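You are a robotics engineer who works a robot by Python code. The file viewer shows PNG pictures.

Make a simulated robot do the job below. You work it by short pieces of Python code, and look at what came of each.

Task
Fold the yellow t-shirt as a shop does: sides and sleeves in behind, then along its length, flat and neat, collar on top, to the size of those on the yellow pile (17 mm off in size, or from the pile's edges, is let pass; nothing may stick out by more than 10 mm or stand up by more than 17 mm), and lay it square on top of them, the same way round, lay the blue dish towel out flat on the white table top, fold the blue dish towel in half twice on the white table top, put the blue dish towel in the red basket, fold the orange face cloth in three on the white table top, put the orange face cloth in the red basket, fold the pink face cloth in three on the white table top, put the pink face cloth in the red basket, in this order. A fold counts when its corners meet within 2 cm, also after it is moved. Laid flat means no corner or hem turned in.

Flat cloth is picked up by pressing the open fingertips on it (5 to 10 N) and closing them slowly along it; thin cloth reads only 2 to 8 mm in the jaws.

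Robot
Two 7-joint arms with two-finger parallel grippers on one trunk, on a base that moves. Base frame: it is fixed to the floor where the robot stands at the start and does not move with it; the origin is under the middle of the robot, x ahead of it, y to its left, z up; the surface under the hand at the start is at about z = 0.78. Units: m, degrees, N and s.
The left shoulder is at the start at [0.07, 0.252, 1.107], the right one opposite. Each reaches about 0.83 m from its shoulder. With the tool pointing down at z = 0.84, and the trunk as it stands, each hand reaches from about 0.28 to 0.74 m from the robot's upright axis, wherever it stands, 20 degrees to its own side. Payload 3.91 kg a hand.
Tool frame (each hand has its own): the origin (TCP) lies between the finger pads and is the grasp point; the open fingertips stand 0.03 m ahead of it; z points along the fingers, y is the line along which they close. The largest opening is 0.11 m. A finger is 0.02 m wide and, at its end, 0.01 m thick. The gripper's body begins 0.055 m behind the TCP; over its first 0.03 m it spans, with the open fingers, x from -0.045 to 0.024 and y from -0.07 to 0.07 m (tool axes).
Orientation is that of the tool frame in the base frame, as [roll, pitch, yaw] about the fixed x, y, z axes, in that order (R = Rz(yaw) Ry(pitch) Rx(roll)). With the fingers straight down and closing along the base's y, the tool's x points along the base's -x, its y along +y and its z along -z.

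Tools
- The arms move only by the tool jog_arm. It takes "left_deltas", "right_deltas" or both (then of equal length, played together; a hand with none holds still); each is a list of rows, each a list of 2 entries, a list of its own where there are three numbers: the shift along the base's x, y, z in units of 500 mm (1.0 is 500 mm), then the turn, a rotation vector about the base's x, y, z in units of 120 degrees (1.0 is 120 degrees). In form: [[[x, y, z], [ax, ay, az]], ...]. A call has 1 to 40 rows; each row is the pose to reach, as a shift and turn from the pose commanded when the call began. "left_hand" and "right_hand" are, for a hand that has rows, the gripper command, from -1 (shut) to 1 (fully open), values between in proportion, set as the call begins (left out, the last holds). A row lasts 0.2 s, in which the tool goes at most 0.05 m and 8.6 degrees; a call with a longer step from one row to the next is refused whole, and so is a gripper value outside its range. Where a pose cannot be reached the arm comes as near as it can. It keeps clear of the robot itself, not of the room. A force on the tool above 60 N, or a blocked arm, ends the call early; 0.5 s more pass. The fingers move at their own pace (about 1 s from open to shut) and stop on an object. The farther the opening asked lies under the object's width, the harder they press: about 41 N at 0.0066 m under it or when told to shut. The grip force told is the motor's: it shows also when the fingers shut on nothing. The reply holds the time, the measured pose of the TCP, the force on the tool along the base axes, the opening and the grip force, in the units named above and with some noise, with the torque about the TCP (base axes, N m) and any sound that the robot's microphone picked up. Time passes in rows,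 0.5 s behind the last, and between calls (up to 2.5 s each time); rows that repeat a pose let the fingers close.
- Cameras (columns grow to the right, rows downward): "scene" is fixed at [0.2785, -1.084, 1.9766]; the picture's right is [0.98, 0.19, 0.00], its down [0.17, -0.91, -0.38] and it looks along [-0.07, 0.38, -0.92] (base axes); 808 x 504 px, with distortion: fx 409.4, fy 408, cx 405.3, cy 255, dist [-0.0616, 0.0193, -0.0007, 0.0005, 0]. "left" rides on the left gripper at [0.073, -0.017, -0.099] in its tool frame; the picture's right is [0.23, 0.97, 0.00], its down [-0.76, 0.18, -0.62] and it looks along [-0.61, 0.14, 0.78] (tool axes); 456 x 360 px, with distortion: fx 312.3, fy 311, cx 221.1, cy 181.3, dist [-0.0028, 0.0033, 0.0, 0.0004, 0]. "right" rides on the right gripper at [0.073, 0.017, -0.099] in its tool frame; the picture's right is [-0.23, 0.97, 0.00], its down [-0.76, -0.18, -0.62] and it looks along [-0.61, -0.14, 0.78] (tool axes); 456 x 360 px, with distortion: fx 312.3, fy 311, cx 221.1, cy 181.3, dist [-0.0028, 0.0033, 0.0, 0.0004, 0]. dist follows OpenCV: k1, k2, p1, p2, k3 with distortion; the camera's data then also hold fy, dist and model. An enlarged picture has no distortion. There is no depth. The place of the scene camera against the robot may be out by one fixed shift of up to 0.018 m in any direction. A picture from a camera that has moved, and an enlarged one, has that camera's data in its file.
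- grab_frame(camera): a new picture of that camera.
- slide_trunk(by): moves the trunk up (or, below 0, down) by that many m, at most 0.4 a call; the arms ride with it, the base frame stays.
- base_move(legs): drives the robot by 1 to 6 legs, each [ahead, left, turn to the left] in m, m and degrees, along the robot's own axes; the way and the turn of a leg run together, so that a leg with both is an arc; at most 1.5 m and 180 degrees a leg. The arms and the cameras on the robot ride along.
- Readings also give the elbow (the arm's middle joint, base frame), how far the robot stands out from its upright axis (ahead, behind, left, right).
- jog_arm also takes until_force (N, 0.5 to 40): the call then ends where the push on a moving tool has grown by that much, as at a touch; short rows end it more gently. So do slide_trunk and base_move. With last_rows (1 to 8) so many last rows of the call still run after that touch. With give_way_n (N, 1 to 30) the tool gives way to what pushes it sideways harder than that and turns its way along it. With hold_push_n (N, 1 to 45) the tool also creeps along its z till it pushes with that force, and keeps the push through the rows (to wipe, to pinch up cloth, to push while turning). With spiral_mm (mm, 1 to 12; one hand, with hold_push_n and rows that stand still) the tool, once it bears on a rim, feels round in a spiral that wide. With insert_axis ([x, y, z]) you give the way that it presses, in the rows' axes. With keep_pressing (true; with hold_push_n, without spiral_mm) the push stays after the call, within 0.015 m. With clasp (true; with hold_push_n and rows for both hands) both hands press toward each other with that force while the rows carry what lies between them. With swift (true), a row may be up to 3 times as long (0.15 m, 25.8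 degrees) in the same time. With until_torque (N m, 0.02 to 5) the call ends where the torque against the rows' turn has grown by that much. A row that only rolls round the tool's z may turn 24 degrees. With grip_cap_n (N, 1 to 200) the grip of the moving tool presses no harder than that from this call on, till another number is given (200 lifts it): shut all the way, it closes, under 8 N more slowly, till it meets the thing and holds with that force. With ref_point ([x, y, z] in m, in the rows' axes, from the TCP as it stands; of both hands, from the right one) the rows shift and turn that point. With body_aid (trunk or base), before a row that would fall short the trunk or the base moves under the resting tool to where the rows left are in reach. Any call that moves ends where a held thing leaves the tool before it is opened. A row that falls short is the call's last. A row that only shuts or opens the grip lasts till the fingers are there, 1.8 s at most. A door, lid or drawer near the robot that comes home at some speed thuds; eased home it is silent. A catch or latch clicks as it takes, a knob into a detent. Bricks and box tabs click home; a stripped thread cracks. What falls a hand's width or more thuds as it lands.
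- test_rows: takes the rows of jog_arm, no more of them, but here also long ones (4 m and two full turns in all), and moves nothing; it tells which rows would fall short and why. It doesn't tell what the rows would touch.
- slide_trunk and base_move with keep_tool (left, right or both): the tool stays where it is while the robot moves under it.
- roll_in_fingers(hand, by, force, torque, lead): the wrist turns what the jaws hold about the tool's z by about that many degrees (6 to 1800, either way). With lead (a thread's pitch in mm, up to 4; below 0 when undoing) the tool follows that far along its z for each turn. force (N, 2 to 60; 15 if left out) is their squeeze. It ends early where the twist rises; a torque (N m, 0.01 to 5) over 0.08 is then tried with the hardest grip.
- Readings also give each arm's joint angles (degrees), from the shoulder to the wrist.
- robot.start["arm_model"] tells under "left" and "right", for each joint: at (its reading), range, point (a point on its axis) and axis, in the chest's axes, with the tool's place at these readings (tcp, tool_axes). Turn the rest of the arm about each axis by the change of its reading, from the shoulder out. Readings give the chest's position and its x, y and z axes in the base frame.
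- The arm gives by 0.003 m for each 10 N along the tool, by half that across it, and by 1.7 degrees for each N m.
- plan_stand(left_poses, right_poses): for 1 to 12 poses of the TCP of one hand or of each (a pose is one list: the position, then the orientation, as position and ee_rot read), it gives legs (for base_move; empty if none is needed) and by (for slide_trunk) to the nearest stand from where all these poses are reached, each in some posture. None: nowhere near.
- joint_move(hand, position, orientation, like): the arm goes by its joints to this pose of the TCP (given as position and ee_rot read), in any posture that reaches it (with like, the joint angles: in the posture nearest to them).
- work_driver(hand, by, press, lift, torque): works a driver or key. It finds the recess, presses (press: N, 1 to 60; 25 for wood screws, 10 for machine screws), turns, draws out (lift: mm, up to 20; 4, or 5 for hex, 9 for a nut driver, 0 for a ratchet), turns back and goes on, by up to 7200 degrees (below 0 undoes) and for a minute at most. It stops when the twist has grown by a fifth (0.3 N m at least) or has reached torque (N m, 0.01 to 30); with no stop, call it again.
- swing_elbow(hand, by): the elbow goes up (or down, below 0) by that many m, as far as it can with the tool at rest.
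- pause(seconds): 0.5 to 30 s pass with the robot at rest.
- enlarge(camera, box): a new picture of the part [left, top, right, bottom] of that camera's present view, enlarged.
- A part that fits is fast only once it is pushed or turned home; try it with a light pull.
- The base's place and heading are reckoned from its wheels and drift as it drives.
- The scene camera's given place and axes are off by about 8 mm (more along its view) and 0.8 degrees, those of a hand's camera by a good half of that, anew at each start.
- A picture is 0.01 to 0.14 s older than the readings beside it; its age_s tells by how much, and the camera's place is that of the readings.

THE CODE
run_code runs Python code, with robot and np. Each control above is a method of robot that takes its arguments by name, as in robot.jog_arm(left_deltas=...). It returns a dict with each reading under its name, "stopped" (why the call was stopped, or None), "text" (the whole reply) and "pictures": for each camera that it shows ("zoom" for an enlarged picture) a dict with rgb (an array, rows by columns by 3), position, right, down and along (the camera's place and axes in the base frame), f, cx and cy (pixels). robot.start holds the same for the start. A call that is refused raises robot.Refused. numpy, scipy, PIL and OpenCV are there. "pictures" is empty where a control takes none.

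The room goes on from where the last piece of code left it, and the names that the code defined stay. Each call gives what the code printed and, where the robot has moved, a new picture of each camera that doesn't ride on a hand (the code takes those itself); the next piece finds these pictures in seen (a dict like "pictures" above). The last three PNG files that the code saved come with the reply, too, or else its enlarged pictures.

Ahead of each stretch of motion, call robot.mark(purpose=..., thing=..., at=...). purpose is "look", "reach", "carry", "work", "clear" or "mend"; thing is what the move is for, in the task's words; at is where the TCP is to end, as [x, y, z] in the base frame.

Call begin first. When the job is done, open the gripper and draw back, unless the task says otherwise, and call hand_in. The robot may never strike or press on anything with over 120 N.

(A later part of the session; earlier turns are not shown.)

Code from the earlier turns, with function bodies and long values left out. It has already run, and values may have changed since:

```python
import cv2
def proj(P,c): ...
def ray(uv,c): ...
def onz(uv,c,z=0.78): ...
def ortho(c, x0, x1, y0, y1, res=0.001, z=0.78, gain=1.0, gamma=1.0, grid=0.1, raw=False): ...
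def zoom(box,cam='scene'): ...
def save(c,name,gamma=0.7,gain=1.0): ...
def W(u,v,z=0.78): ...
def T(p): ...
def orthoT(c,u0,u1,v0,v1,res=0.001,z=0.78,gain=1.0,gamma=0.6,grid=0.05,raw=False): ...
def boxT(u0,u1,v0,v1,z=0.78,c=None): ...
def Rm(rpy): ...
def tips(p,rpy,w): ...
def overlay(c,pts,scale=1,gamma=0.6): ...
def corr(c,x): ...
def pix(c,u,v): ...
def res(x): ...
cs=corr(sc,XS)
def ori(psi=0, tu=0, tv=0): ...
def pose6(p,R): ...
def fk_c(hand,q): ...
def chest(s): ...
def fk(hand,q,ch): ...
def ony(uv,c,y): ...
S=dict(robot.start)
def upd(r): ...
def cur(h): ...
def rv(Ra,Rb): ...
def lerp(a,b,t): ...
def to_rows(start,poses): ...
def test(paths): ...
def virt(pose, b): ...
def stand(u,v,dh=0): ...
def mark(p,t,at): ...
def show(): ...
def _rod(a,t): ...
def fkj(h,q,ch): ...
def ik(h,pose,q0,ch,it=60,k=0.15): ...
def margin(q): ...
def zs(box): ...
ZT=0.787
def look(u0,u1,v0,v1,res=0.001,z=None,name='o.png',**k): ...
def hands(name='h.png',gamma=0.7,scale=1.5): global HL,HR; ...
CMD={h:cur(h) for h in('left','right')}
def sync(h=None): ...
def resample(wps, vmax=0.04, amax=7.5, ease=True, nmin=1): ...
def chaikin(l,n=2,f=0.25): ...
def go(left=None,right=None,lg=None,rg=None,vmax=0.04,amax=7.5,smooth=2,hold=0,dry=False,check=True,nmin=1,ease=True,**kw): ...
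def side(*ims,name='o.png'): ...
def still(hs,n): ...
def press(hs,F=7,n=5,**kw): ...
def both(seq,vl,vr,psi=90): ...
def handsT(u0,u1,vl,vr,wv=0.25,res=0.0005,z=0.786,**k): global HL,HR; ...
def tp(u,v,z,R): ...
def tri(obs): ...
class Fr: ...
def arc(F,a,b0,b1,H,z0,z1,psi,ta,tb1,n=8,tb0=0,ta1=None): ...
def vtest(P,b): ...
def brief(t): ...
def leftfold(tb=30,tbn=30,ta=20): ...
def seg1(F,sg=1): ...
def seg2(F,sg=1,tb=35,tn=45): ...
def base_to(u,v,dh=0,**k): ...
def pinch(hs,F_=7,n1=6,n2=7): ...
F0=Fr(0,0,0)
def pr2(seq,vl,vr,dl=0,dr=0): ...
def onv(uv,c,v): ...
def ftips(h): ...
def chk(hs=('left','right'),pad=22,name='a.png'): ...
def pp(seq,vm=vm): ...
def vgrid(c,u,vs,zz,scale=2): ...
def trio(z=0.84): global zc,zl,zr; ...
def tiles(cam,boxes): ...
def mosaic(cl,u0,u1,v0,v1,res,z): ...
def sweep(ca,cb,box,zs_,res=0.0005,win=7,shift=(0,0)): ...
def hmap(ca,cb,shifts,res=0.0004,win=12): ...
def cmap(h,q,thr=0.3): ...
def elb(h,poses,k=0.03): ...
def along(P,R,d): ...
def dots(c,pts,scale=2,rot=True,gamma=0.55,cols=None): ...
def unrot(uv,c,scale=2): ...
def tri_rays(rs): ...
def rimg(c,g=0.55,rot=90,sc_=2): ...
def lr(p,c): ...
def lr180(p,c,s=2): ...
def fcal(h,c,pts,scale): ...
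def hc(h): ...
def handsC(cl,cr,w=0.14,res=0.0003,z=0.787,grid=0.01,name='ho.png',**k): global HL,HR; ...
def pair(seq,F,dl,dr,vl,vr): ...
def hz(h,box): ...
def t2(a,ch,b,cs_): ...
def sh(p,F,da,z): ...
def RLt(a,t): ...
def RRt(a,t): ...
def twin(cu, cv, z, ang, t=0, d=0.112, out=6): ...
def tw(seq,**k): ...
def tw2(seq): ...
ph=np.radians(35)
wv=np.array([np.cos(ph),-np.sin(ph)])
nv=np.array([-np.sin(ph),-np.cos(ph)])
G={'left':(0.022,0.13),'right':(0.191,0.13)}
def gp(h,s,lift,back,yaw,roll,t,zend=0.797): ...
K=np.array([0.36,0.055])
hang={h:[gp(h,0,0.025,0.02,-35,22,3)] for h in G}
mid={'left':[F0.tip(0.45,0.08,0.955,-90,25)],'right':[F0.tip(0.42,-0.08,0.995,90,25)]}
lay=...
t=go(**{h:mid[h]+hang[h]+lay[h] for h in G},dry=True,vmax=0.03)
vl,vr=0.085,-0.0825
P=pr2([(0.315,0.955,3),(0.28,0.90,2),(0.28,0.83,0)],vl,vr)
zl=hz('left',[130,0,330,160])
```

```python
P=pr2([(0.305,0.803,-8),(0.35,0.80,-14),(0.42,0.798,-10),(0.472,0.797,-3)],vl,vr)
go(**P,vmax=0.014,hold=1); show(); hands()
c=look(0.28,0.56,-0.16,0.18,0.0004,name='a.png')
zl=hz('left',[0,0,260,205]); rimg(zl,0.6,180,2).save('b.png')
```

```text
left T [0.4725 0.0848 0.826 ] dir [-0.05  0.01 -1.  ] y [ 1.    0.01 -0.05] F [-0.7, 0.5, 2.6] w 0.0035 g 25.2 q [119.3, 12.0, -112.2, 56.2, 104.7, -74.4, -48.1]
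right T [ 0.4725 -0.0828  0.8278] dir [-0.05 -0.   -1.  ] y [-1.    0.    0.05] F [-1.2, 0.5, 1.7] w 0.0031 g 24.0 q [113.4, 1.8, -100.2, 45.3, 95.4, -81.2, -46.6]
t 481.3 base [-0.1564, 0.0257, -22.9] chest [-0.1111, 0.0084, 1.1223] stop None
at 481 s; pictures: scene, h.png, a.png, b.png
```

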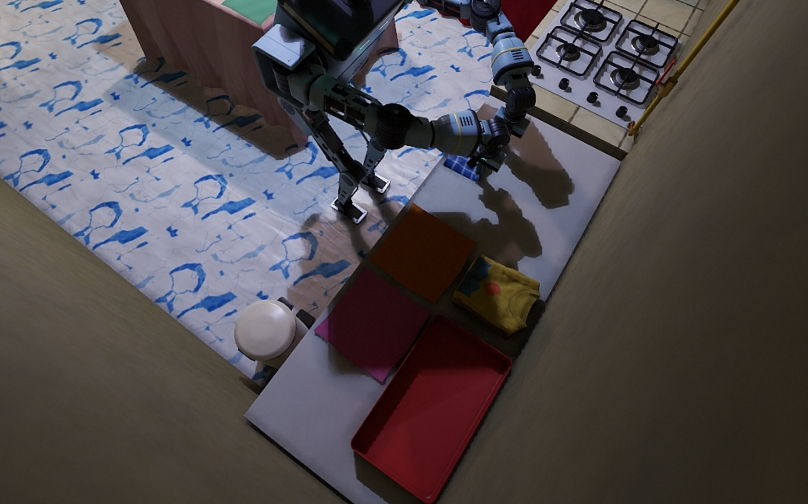

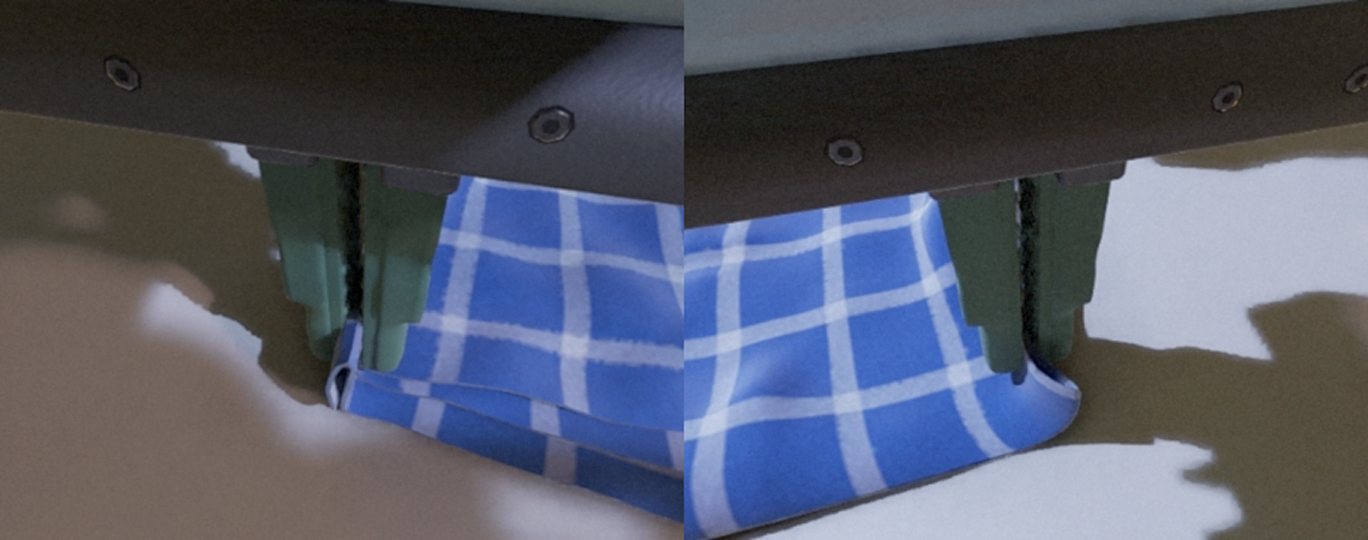

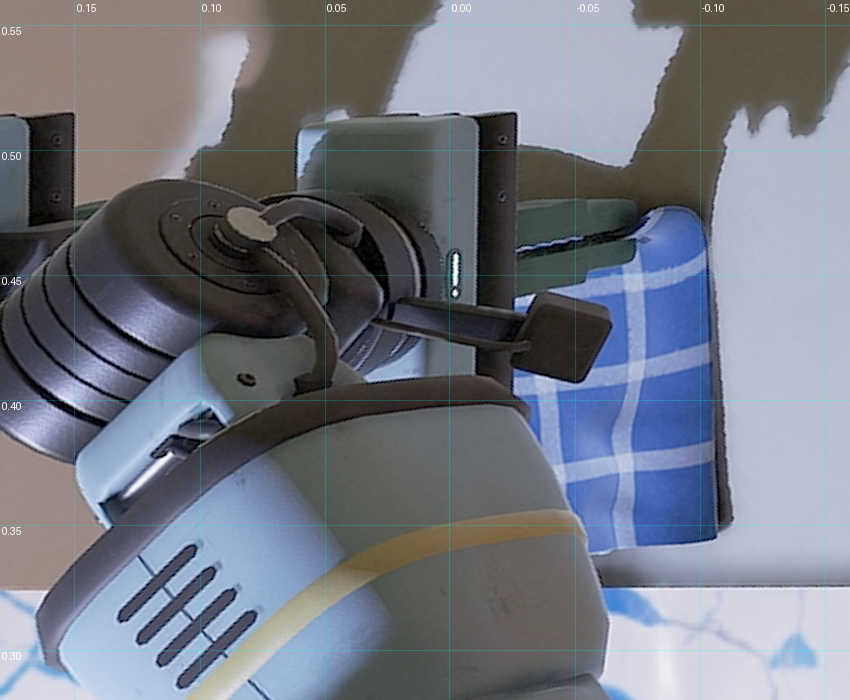

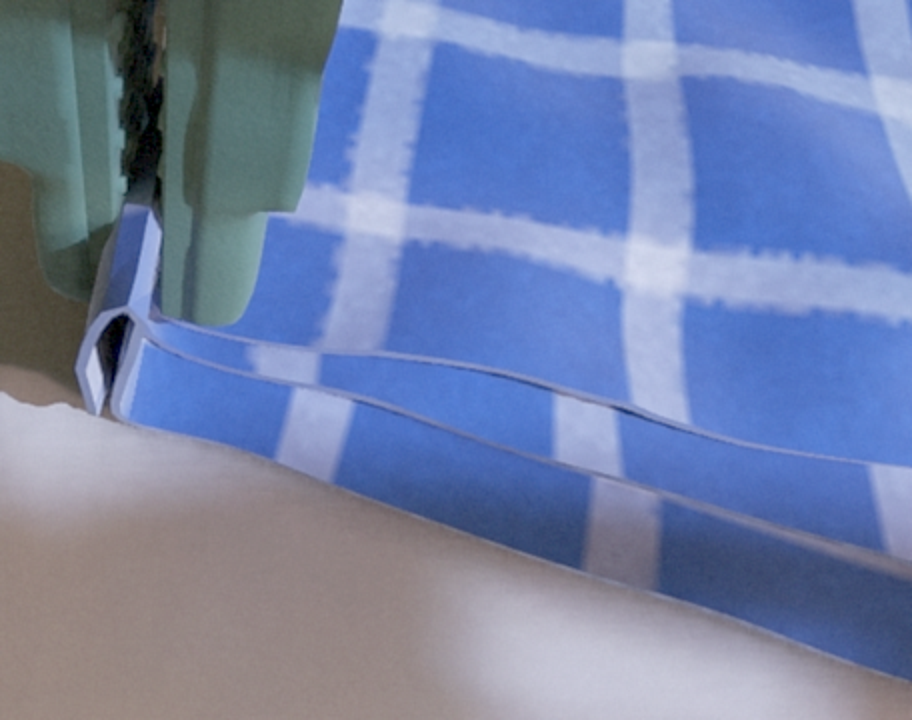

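```python
mark('clear','blue dish towel',F0.tip(0.40,-0.15,0.87,90,15)[0])
go(**pr2([(0.474,0.802,-2)],vl,vr),lg=0.05,rg=0.05,nmin=2,hold=1)
go(left=[F0.tip(0.474,0.087,0.835,-90,0),F0.tip(0.42,0.10,0.85,-90,5),F0.tip(0.375,0.11,0.845,-90,5)],right=[F0.tip(0.474,-0.085,0.835,90,0),F0.tip(0.42,-0.14,0.87,90,15),F0.tip(0.30,-0.18,0.86,90,40)],vmax=0.03,hold=1)
show(); hands()
c=look(0.28,0.56,-0.16,0.18,0.0004,name='a.png')
orthoT(hc('left'),0.31,0.45,0.04,0.16,0.0002,0.789,grid=0.01).save('b.png')
```

```text
left T [0.3716 0.1106 0.8733] dir [ 0.09  0.   -1.  ] y [1.   0.01 0.09] F [0.1, 0.3, 0.4] w 0.0503 g 0.1 q [132.6, 29.7, -117.6, 99.8, 94.1, -66.1, -22.3]
right T [ 0.2797 -0.1798  0.8836] dir [ 0.64 -0.   -0.77] y [-0.77  0.   -0.64] F [-0.9, -0.4, -0.5] w 0.0495 g 0.1 q [123.7, 38.1, -114.5, 139.0, 37.1, -84.7, 20.0]
t 484.7 base [-0.1564, 0.0257, -22.9] chest [-0.1109, 0.0086, 1.1234] stop None
at 485 s; pictures: scene, h.png, a.png, b.png
```

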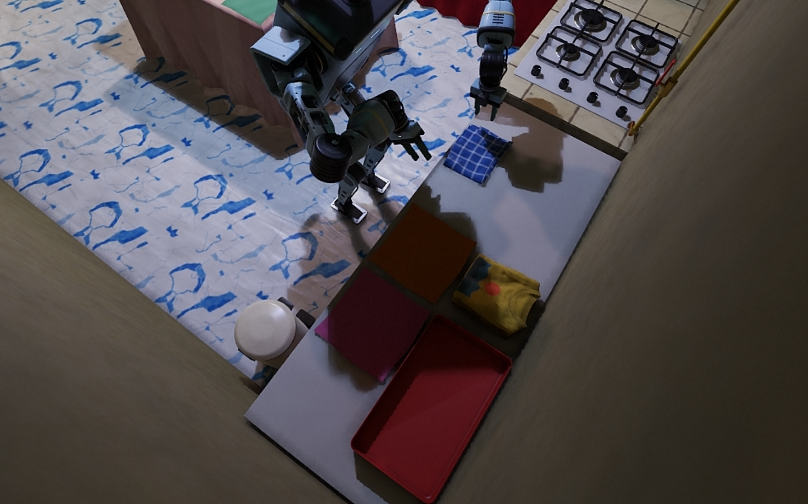

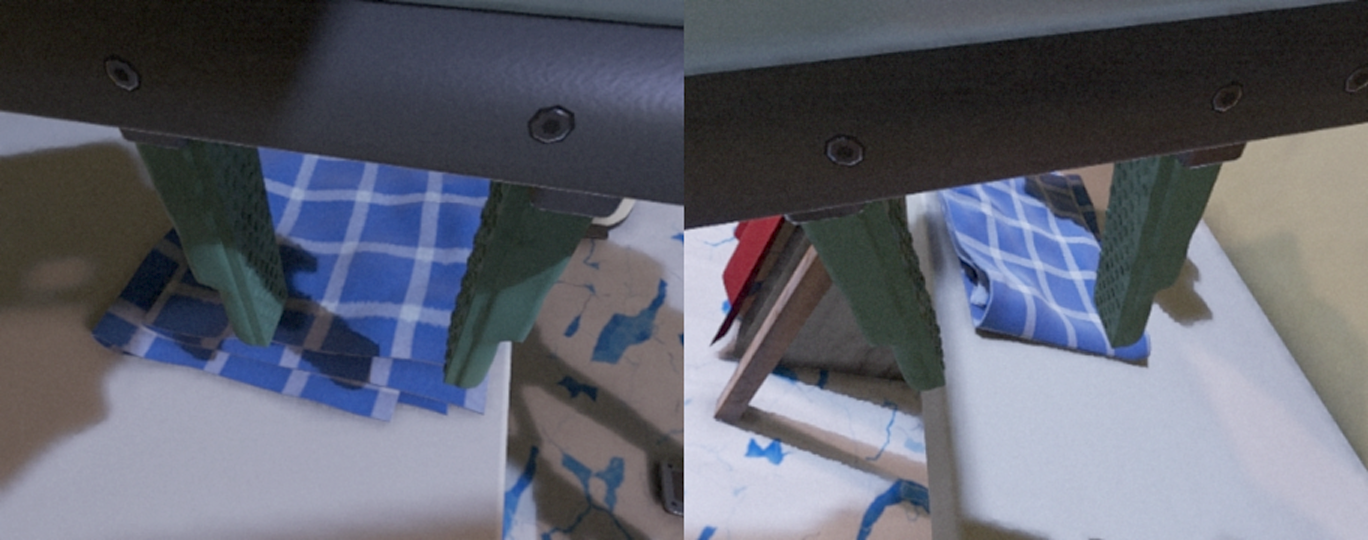

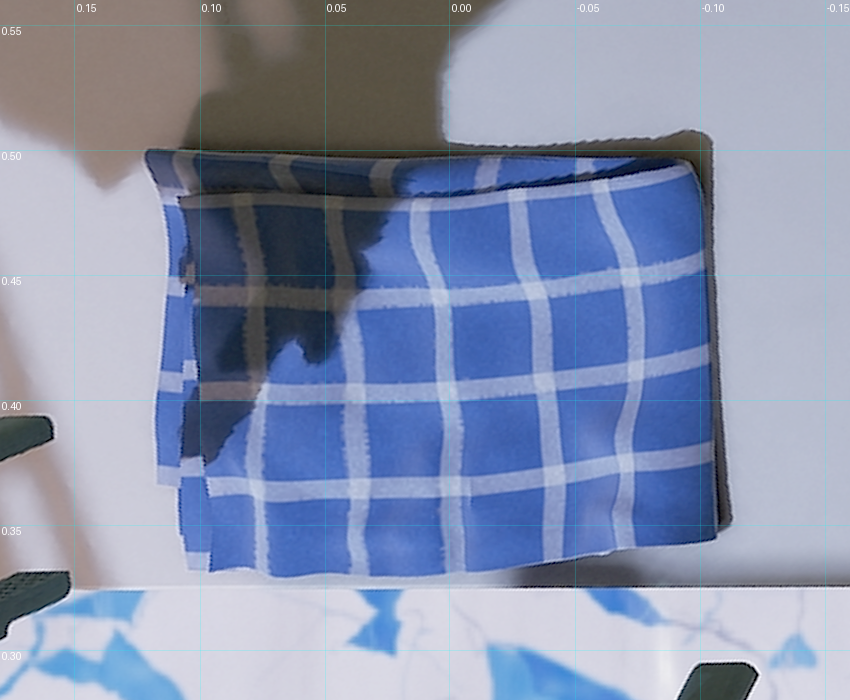

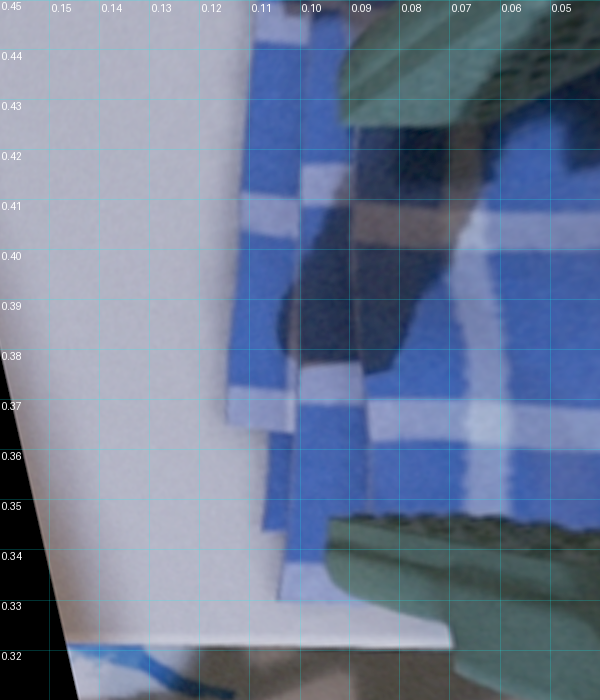

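```python
RLa=F0.R(-90,0)
mark('mend','blue dish towel',F0.tip(0.313,0.104,0.797,-90,66)[0])
go(left=[tp(0.39,0.04,0.835,RLa),tp(0.397,0.02,0.81,RLa),tp(0.397,0.02,0.79,RLa)],vmax=0.03)
press(['left'],3,3)
z0=(cur('left')[0]+0.03*cur('left')[1][:,2])[2]; print(z0,S['left_contact_force'])
go(left=[tp(0.369,0.02,z0,RLa)],vmax=0.01,hold_push_n=3)
go(left=[tp(0.369,0.02,0.815,RLa),F0.tip(0.32,0.07,0.85,-90,25),F0.tip(0.28,0.10,0.83,-90,55),F0.tip(0.28,0.104,0.80,-90,64)],lg=0.05,vmax=0.035,amax=8.4,hold=1)
show(); hands(); c=look(0.28,0.56,-0.16,0.18,0.0004,name='a.png')
zl=hz('left',[100,10,330,190]); rimg(zl,0.6,180,2).save('b.png')
```

```text
0.7873009138446505 [-0.1, 0.3, 1.7]
left T [0.2517 0.1037 0.8128] dir [ 0.9  -0.   -0.44] y [0.44 0.   0.9 ] F [-0.2, 0.4, 0.7] w 0.0503 g 0.0 q [109.8, 25.4, -135.0, 136.0, -5.0, -105.7, 38.5]
right T [ 0.2801 -0.1796  0.8838] dir [ 0.64 -0.   -0.77] y [-0.77 -0.   -0.64] F [-0.6, -0.5, -0.3] w 0.0495 g 0.0 q [124.8, 37.8, -115.2, 139.0, 37.6, -84.2, 20.5]
t 490.7 base [-0.1564, 0.0258, -22.9] chest [-0.1107, 0.0087, 1.1221] stop None
at 491 s; pictures: scene, h.png, a.png, b.png
```

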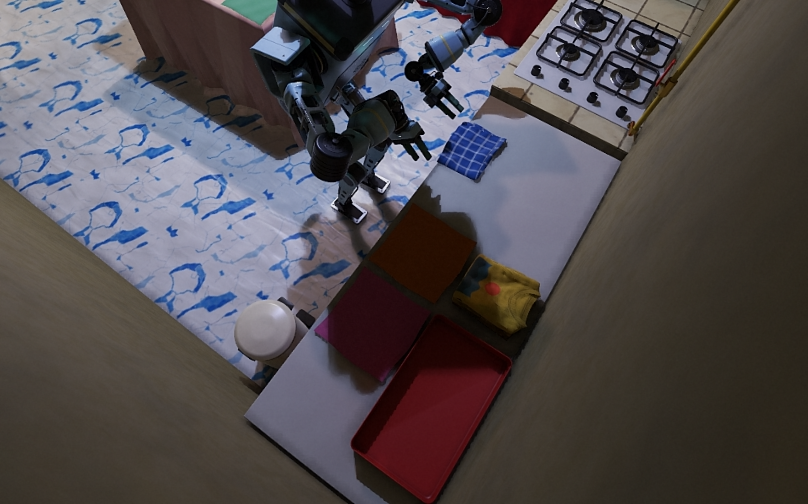

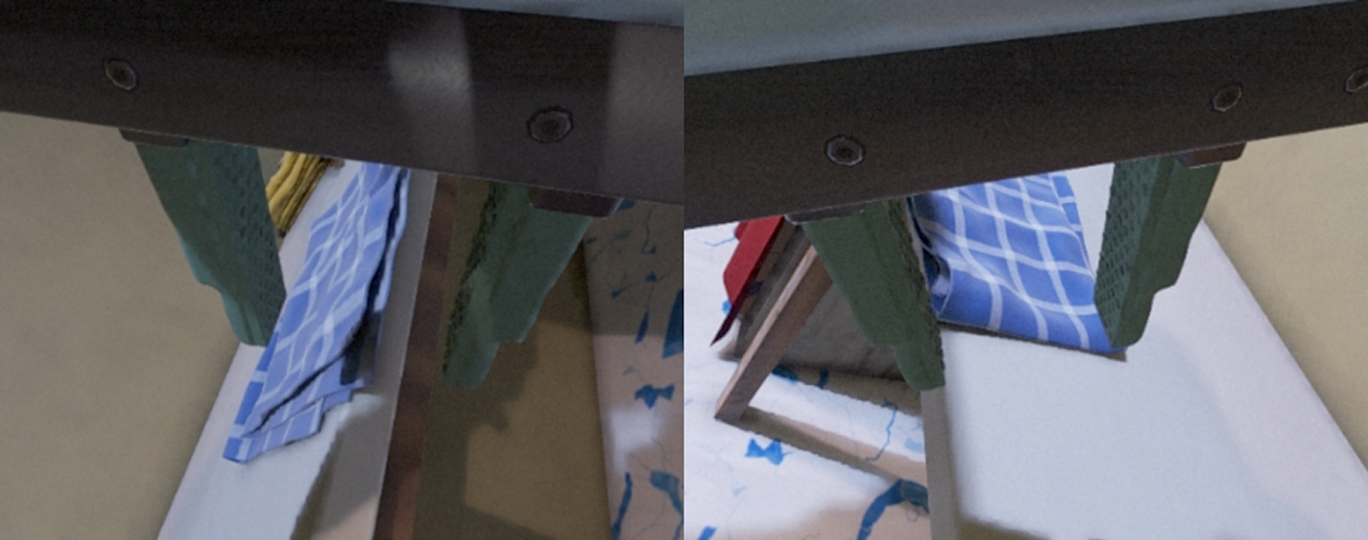

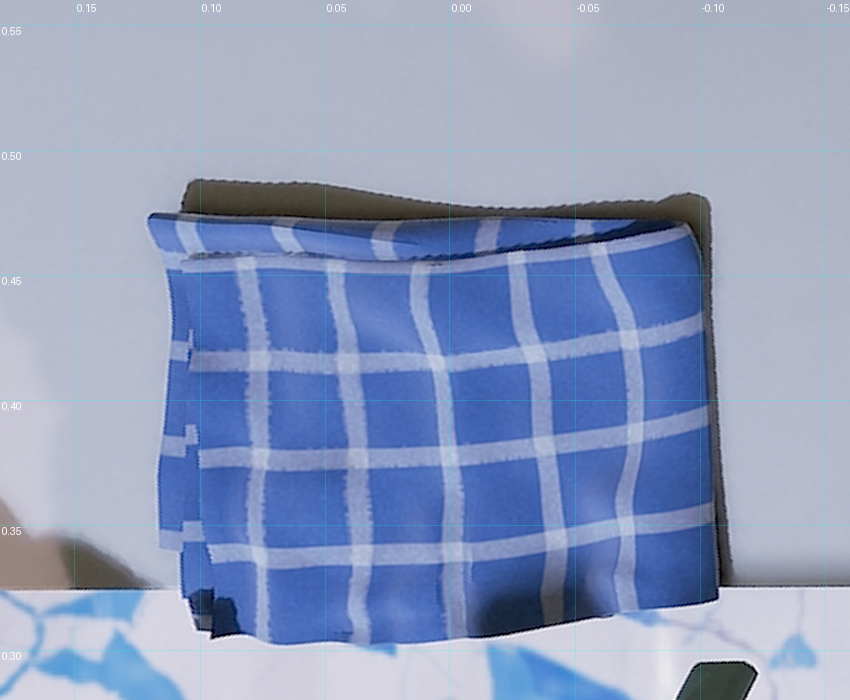

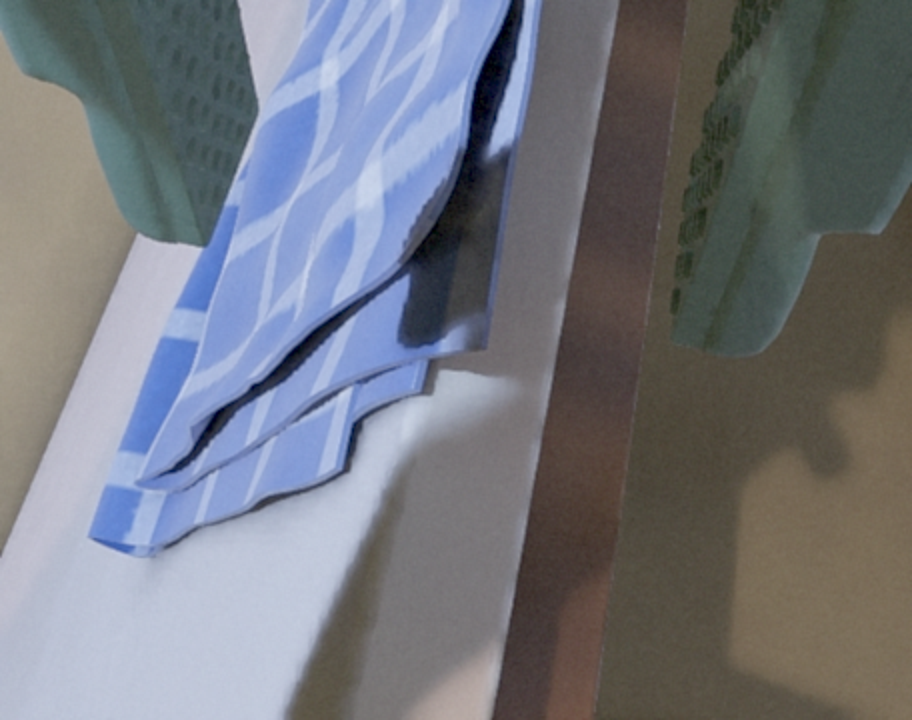

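```python
def o2ray(px,u1,v1,res,z,c): P=W(u1-px[1]*res,v1-px[0]*res,z); o_=np.asarray(c['position']); return (o_,P-o_)
for nm,a,b in (('A',(487,350),(193,630)),('C',(400,262),(211,639)),('D',(345,470),(160,547))):
    print(nm,tri_rays([lr180(a,zl),o2ray(b,0.56,0.18,0.0004,ZT,c)]))
print(ZT, [T(lr180((423,393),zl)[0]+lr180((423,393),zl)[1]*(z-zl['position'][2])/lr180((423,393),zl)[1][2]).round(4) for z in (0.784,0.786)])
```

```text
A (array([0.3056, 0.1054, 0.7816]), [0.0017, 0.0017])
C (array([0.3076, 0.0929, 0.7938]), [0.0027, 0.0027])
D (array([0.3404, 0.1158, 0.7854]), [0.0013, 0.0013])
0.787 [array([0.3166, 0.1084, 0.784 ]), array([0.3112, 0.1107, 0.786 ])]
at 491 s; pictures: none, as the robot has not moved
```

```python
go(left=[F0.tip(0.29,0.104,0.789,-90,64),F0.tip(0.3155,0.104,0.786,-90,64)],lg=0.034,vmax=0.015,hold=1)
r=upd(robot.jog_arm(**still(['left'],1),left_hand=-1,grip_cap_n=25)); show()
zl=hz('left',[130,20,310,162]); rimg(zl,0.6,180,2).save('b.png')
```

```text
left T [0.2883 0.1041 0.7985] dir [ 0.9  -0.01 -0.44] y [ 0.44 -0.    0.9 ] F [-0.2, 0.4, 0.5] w 0.0016 g 41.2 q [103.6, 32.0, -126.1, 129.5, -9.2, -96.5, 29.1]
right T [ 0.28   -0.1796  0.8837] dir [ 0.64 -0.   -0.77] y [-0.77 -0.   -0.64] F [-0.6, -0.5, -0.6] w 0.0495 g 0.0 q [124.8, 37.8, -115.2, 139.1, 37.6, -84.3, 20.5]
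t 493.7 base [-0.1564, 0.0257, -22.9] chest [-0.1107, 0.0085, 1.1218] stop None
at 494 s; pictures: scene, b.png
```

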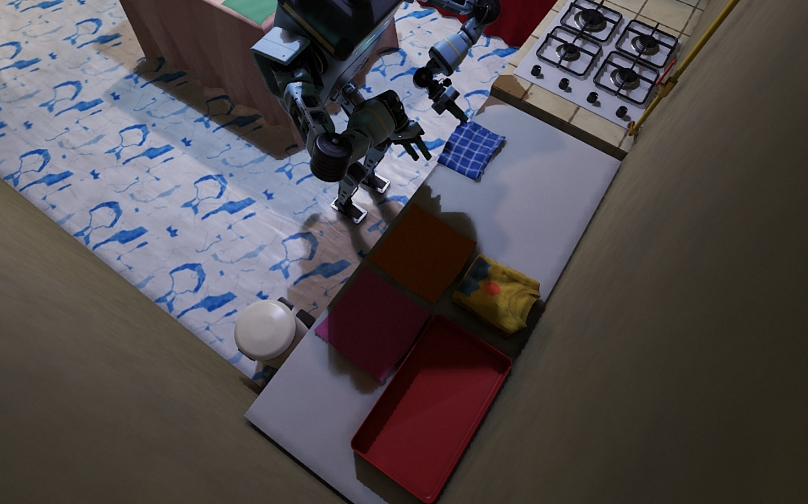

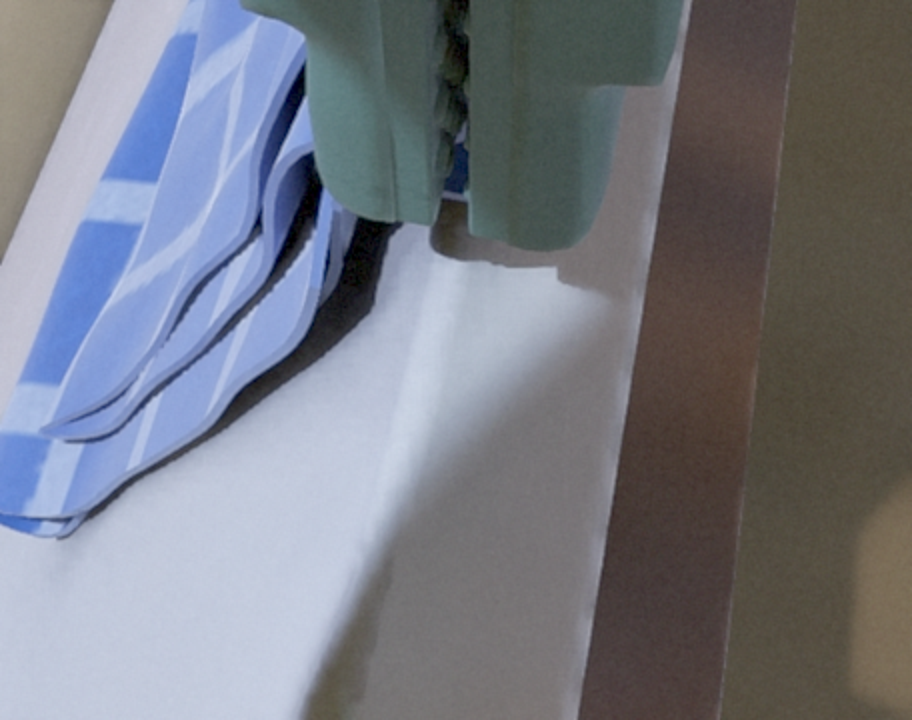

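```python
import inspect
show()
hands()
```

```text
left T [0.2883 0.1041 0.7985] dir [ 0.9  -0.01 -0.44] y [ 0.44 -0.    0.9 ] F [-0.2, 0.4, 0.5] w 0.0016 g 41.2 q [103.6, 32.0, -126.1, 129.5, -9.2, -96.5, 29.1]
right T [ 0.28   -0.1796  0.8837] dir [ 0.64 -0.   -0.77] y [-0.77 -0.   -0.64] F [-0.6, -0.5, -0.6] w 0.0495 g 0.0 q [124.8, 37.8, -115.2, 139.1, 37.6, -84.3, 20.5]
t 493.7 base [-0.1564, 0.0257, -22.9] chest [-0.1107, 0.0085, 1.1218] stop None
at 494 s; pictures: h.png
```

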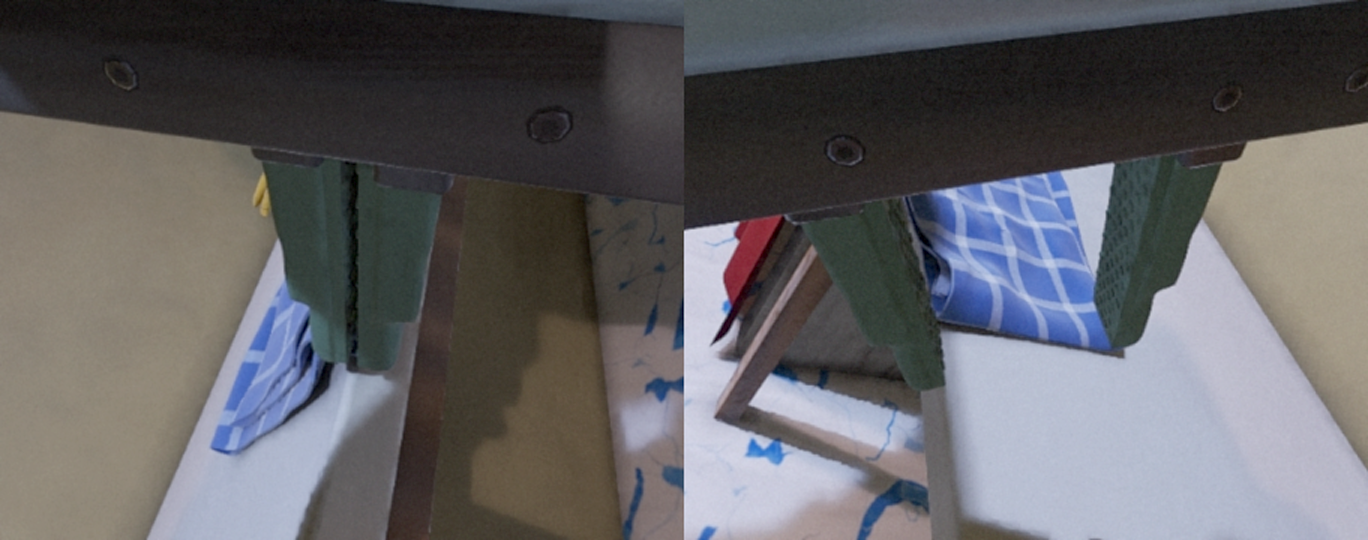

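```python
c=look(0.2,0.6,-0.25,0.25,0.0006)
s=robot.grab_frame(camera='scene')['pictures']['scene']; save(cv2.resize(s['rgb'],None,fx=1.6,fy=1.6),'s.png')
```

```text
at 494 s; pictures: o.png, s.png
```

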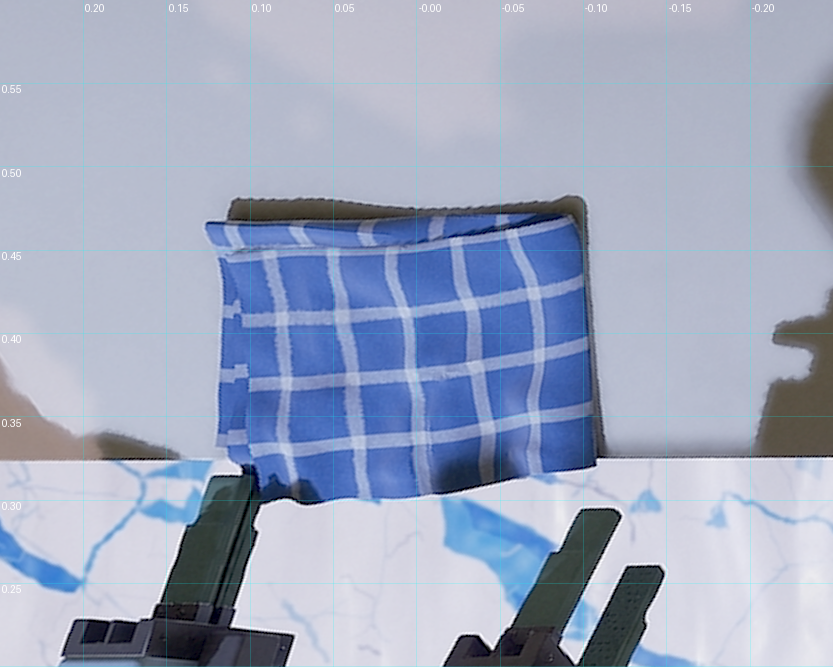

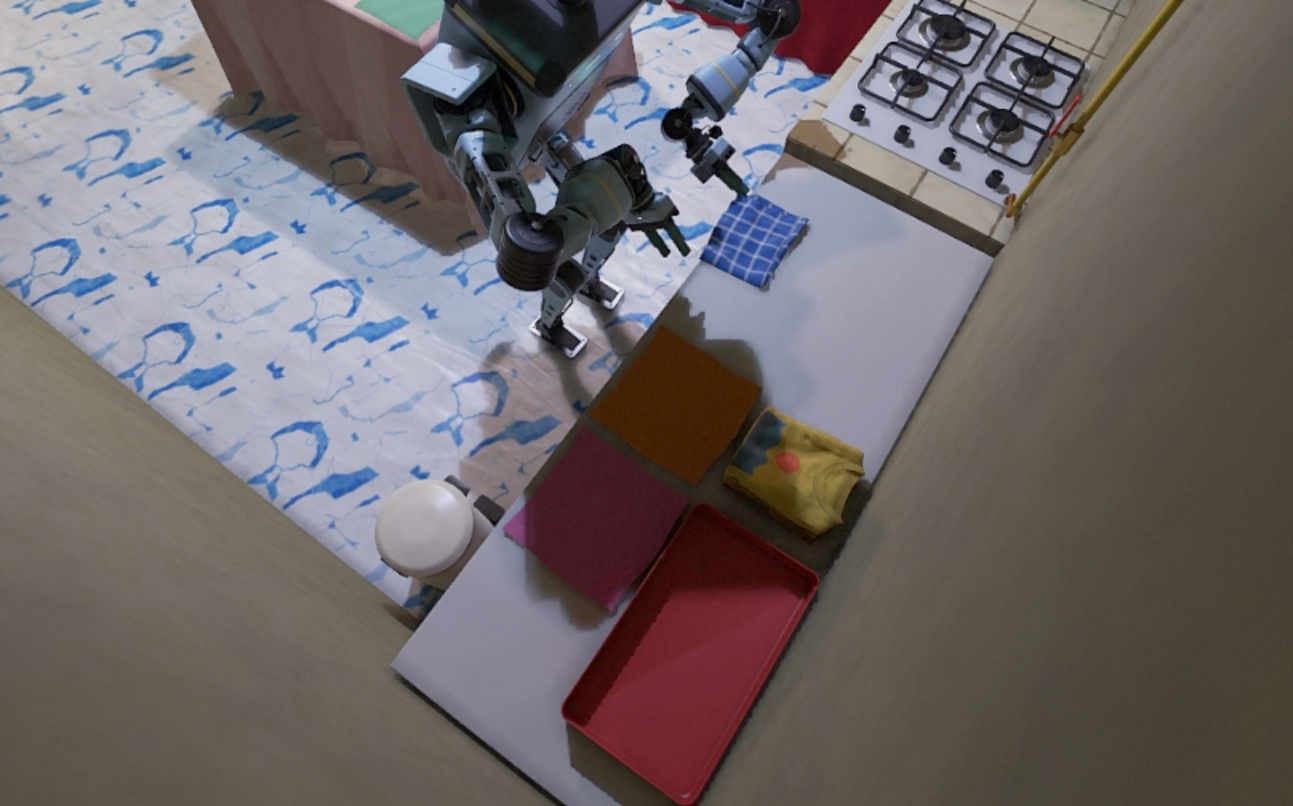

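```python
c=hz('left',[150,50,330,200]); 
c2=zs(boxT(0.27,0.38,0.04,0.16,0.787,cs))
side(rimg(c,0.55,180,1),rimg(c2,0.6,0,1)); print(c['rgb'].shape,c2['rgb'].shape)
```

```text
(360, 456, 3) (507, 808, 3)
at 494 s; pictures: o.png
```

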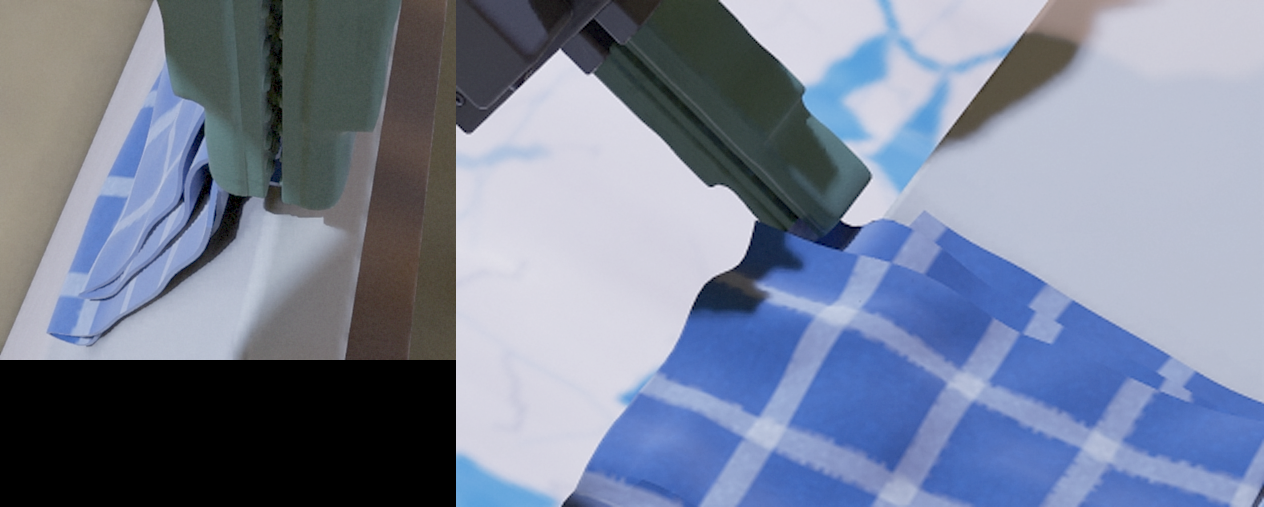

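```python
mark('mend','blue dish towel',W(0.38,0.10,0.93))
go(left=[F0.tip(0.322,0.104,0.82,-90,64),F0.tip(0.38,0.10,0.92,-90,60)],right=[F0.tip(0.28,-0.22,0.90,90,42),F0.tip(0.27,-0.27,0.95,90,45)],vmax=0.025)
show(); hands()
c=look(0.2,0.6,-0.25,0.25,0.0006)
```

```text
Traceback (most recent call last):
  File "code194", line 2, in <module>
    go(left=[F0.tip(0.322,0.104,0.82,-90,64),F0.tip(0.38,0.10,0.92,-90,60)],right=[F0.tip(0.28,-0.22,0.90,90,42),F0.tip(0.27,-0.27,0.95,90,45)],vmax=0.025)
    ~~^^^^^^^^^^^^^^^^^^^^^^^^^^^^^^^^^^^^^^^^^^^^^^^^^^^^^^^^^^^^^^^^^^^^^^^^^^^^^^^^^^^^^^^^^^^^^^^^^^^^^^^^^^^^^^^^^^^^^^^^^^^^^^^^^^^^^^^^^^^^^^^^^^^^^
  File "code13", line 37, in go
    if 'short' in t and 'would fall short' in t: raise Exception(t)
                                                 ^^^^^^^^^^^^^^^^^^
Exception: right hand would fall short: row 2, 3, 4, 5, 6, 7, 8 (row 2: joint 4 at its end (1 is at the shoulder); short by 0.007 m and 0.0 degrees; the last pose is in reach with the trunk moved by 0.1 m; with body_aid the robot looks for a place from which the rows are in reach)
at 494 s; pictures: scene
```

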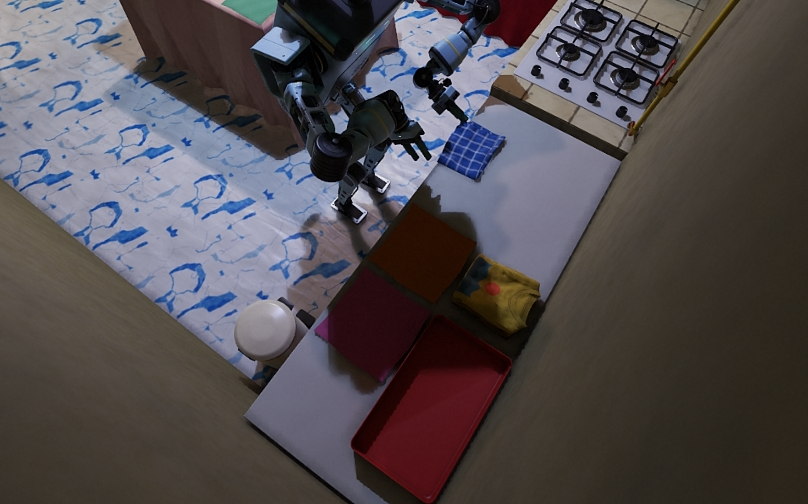

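```python
go(left=[F0.tip(0.322,0.104,0.82,-90,64),F0.tip(0.38,0.10,0.92,-90,60)],vmax=0.025)
show(); hands()
c=look(0.2,0.6,-0.25,0.25,0.0006)
```

```text
left T [0.3534 0.1001 0.9346] dir [ 0.87 -0.01 -0.5 ] y [ 0.5  -0.01  0.87] F [0.0, 0.2, 0.2] w 0.002 g 24.9 q [122.0, 37.5, -111.1, 133.1, 18.8, -87.5, 16.5]
right T [ 0.28   -0.1795  0.8836] dir [ 0.64 -0.   -0.77] y [-0.77 -0.   -0.64] F [-0.6, -0.3, -0.4] w 0.0495 g 0.0 q [124.8, 37.8, -115.2, 139.1, 37.6, -84.3, 20.5]
t 495.8 base [-0.1564, 0.0258, -22.9] chest [-0.1107, 0.0086, 1.1218] stop None
at 496 s; pictures: scene, h.png, o.png
```

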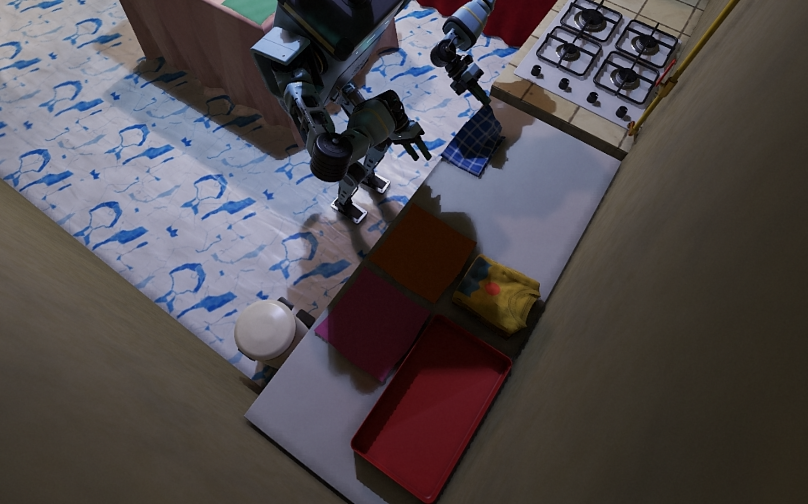

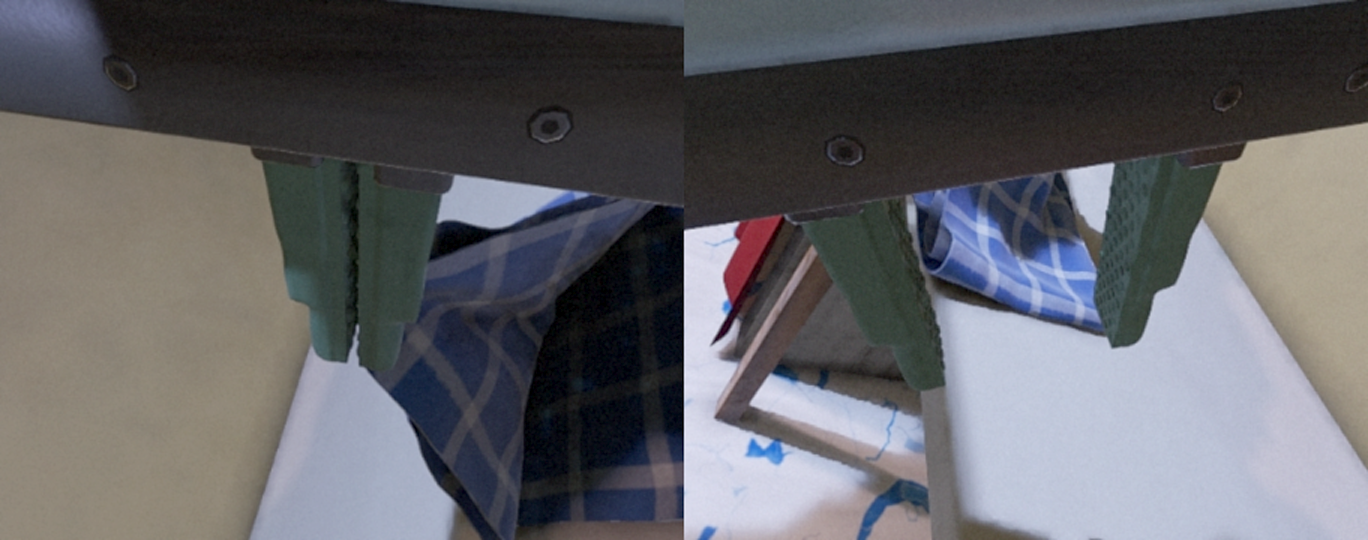

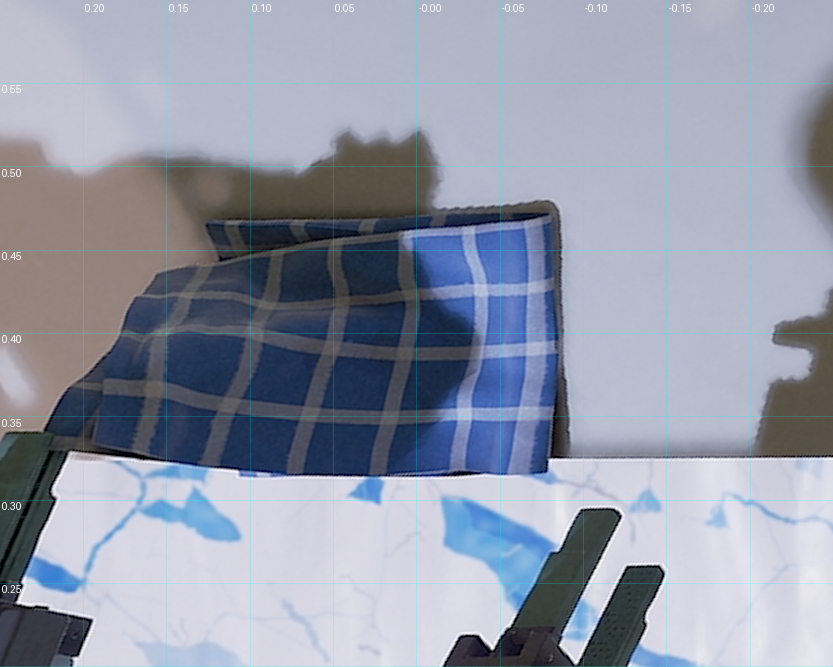

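```python
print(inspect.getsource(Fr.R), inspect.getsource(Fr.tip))
Rr=Fr(0,0,80).R(0,75)
print(Rr.round(2), CMD['right'][1].round(2))
L=[F0.tip(0.44,0.07,1.05,-90,58),F0.tip(0.47,0.05,1.2,-90,55),F0.tip(0.47,0.045,1.35,-90,55)]
R_=[F0.tip(0.34,-0.20,0.92,90,35,20),tp(0.38,-0.20,0.98,Fr(0,0,70).R(20,60)),tp(0.41,-0.17,1.02,Rr)]
go(left=L,right=R_,dry=True); elb('right',R_); elb('left',L)
print({k:[ (j['range']) for j in robot.start['arm_model'][k]['joints']] if 'joints' in robot.start['arm_model'][k] else list(robot.start['arm_model'][k].keys()) for k in ('left','right')})
```

```text
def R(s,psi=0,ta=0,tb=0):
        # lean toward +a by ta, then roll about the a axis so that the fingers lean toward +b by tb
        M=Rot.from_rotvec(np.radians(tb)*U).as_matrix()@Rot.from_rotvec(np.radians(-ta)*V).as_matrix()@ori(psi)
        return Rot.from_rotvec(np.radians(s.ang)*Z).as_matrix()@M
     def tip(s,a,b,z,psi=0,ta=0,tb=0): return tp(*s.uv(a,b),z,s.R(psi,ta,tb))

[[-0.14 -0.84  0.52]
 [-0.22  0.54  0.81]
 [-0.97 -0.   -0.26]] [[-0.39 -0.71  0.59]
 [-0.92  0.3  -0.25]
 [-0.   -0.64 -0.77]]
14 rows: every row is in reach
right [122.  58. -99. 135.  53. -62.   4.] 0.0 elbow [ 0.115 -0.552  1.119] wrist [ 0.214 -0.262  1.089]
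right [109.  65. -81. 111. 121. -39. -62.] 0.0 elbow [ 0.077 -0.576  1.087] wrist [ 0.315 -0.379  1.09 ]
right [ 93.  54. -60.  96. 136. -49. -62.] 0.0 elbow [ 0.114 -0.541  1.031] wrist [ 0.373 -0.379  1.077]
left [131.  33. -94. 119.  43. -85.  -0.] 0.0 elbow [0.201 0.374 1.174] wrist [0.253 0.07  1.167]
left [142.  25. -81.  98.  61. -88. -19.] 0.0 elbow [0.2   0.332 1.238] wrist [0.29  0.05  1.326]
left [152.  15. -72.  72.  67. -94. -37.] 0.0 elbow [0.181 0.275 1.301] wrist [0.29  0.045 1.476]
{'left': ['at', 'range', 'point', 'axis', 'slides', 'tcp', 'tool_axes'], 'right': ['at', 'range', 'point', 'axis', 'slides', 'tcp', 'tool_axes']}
at 496 s; pictures: scene
```

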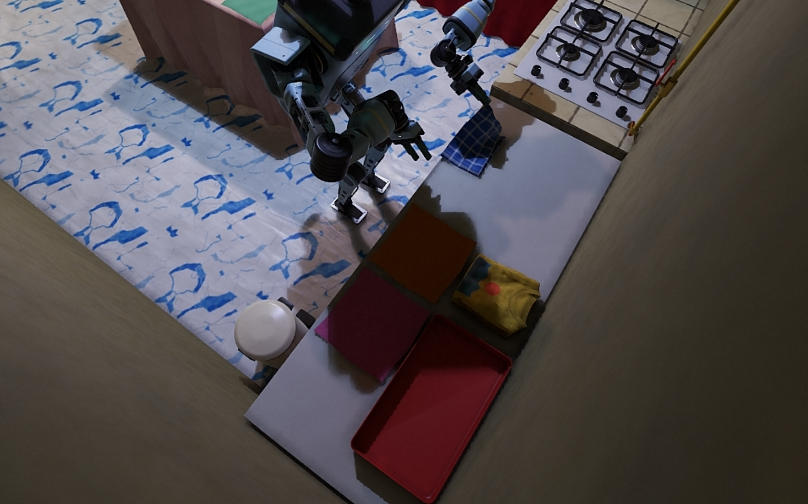

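```python
print(robot.start['arm_model']['left']['range'],robot.start['arm_model']['right']['range'])
mark('mend','blue dish towel',L[-1][0])
go(left=L,right=R_,rg=0.034,vmax=0.035,hold=4)
show(); hands()
cS=zs([400,0,560,160]); rimg(cS,0.55,0,1).save('o.png')
```

```text
[[-66.0, 170.0], [-23.0, 147.0], [-147.0, 147.0], [2.0, 144.0], [-164.0, 164.0], [-115.0, 115.0], [-172.0, 172.0]] [[-66.0, 170.0], [-23.0, 147.0], [-147.0, 147.0], [2.0, 144.0], [-164.0, 164.0], [-115.0, 115.0], [-172.0, 172.0]]
left T [0.445  0.0455 1.3663] dir [ 0.82 -0.01 -0.57] y [ 0.57 -0.    0.82] F [0.1, 0.3, 0.1] w 0.002 g 24.2 q [156.2, 16.4, -79.2, 73.3, 72.3, -90.0, -35.0]
right T [ 0.4041 -0.1988  1.0283] dir [ 0.17  0.95 -0.26] y [-0.98  0.17  0.  ] F [-0.4, 0.1, -0.5] w 0.0335 g 0.0 q [105.1, 56.8, -77.2, 96.8, 148.6, -44.0, -70.7]
t 500.1 base [-0.1564, 0.0257, -22.9] chest [-0.1108, 0.0086, 1.1222] stop None
at 501 s; pictures: scene, h.png, o.png
```

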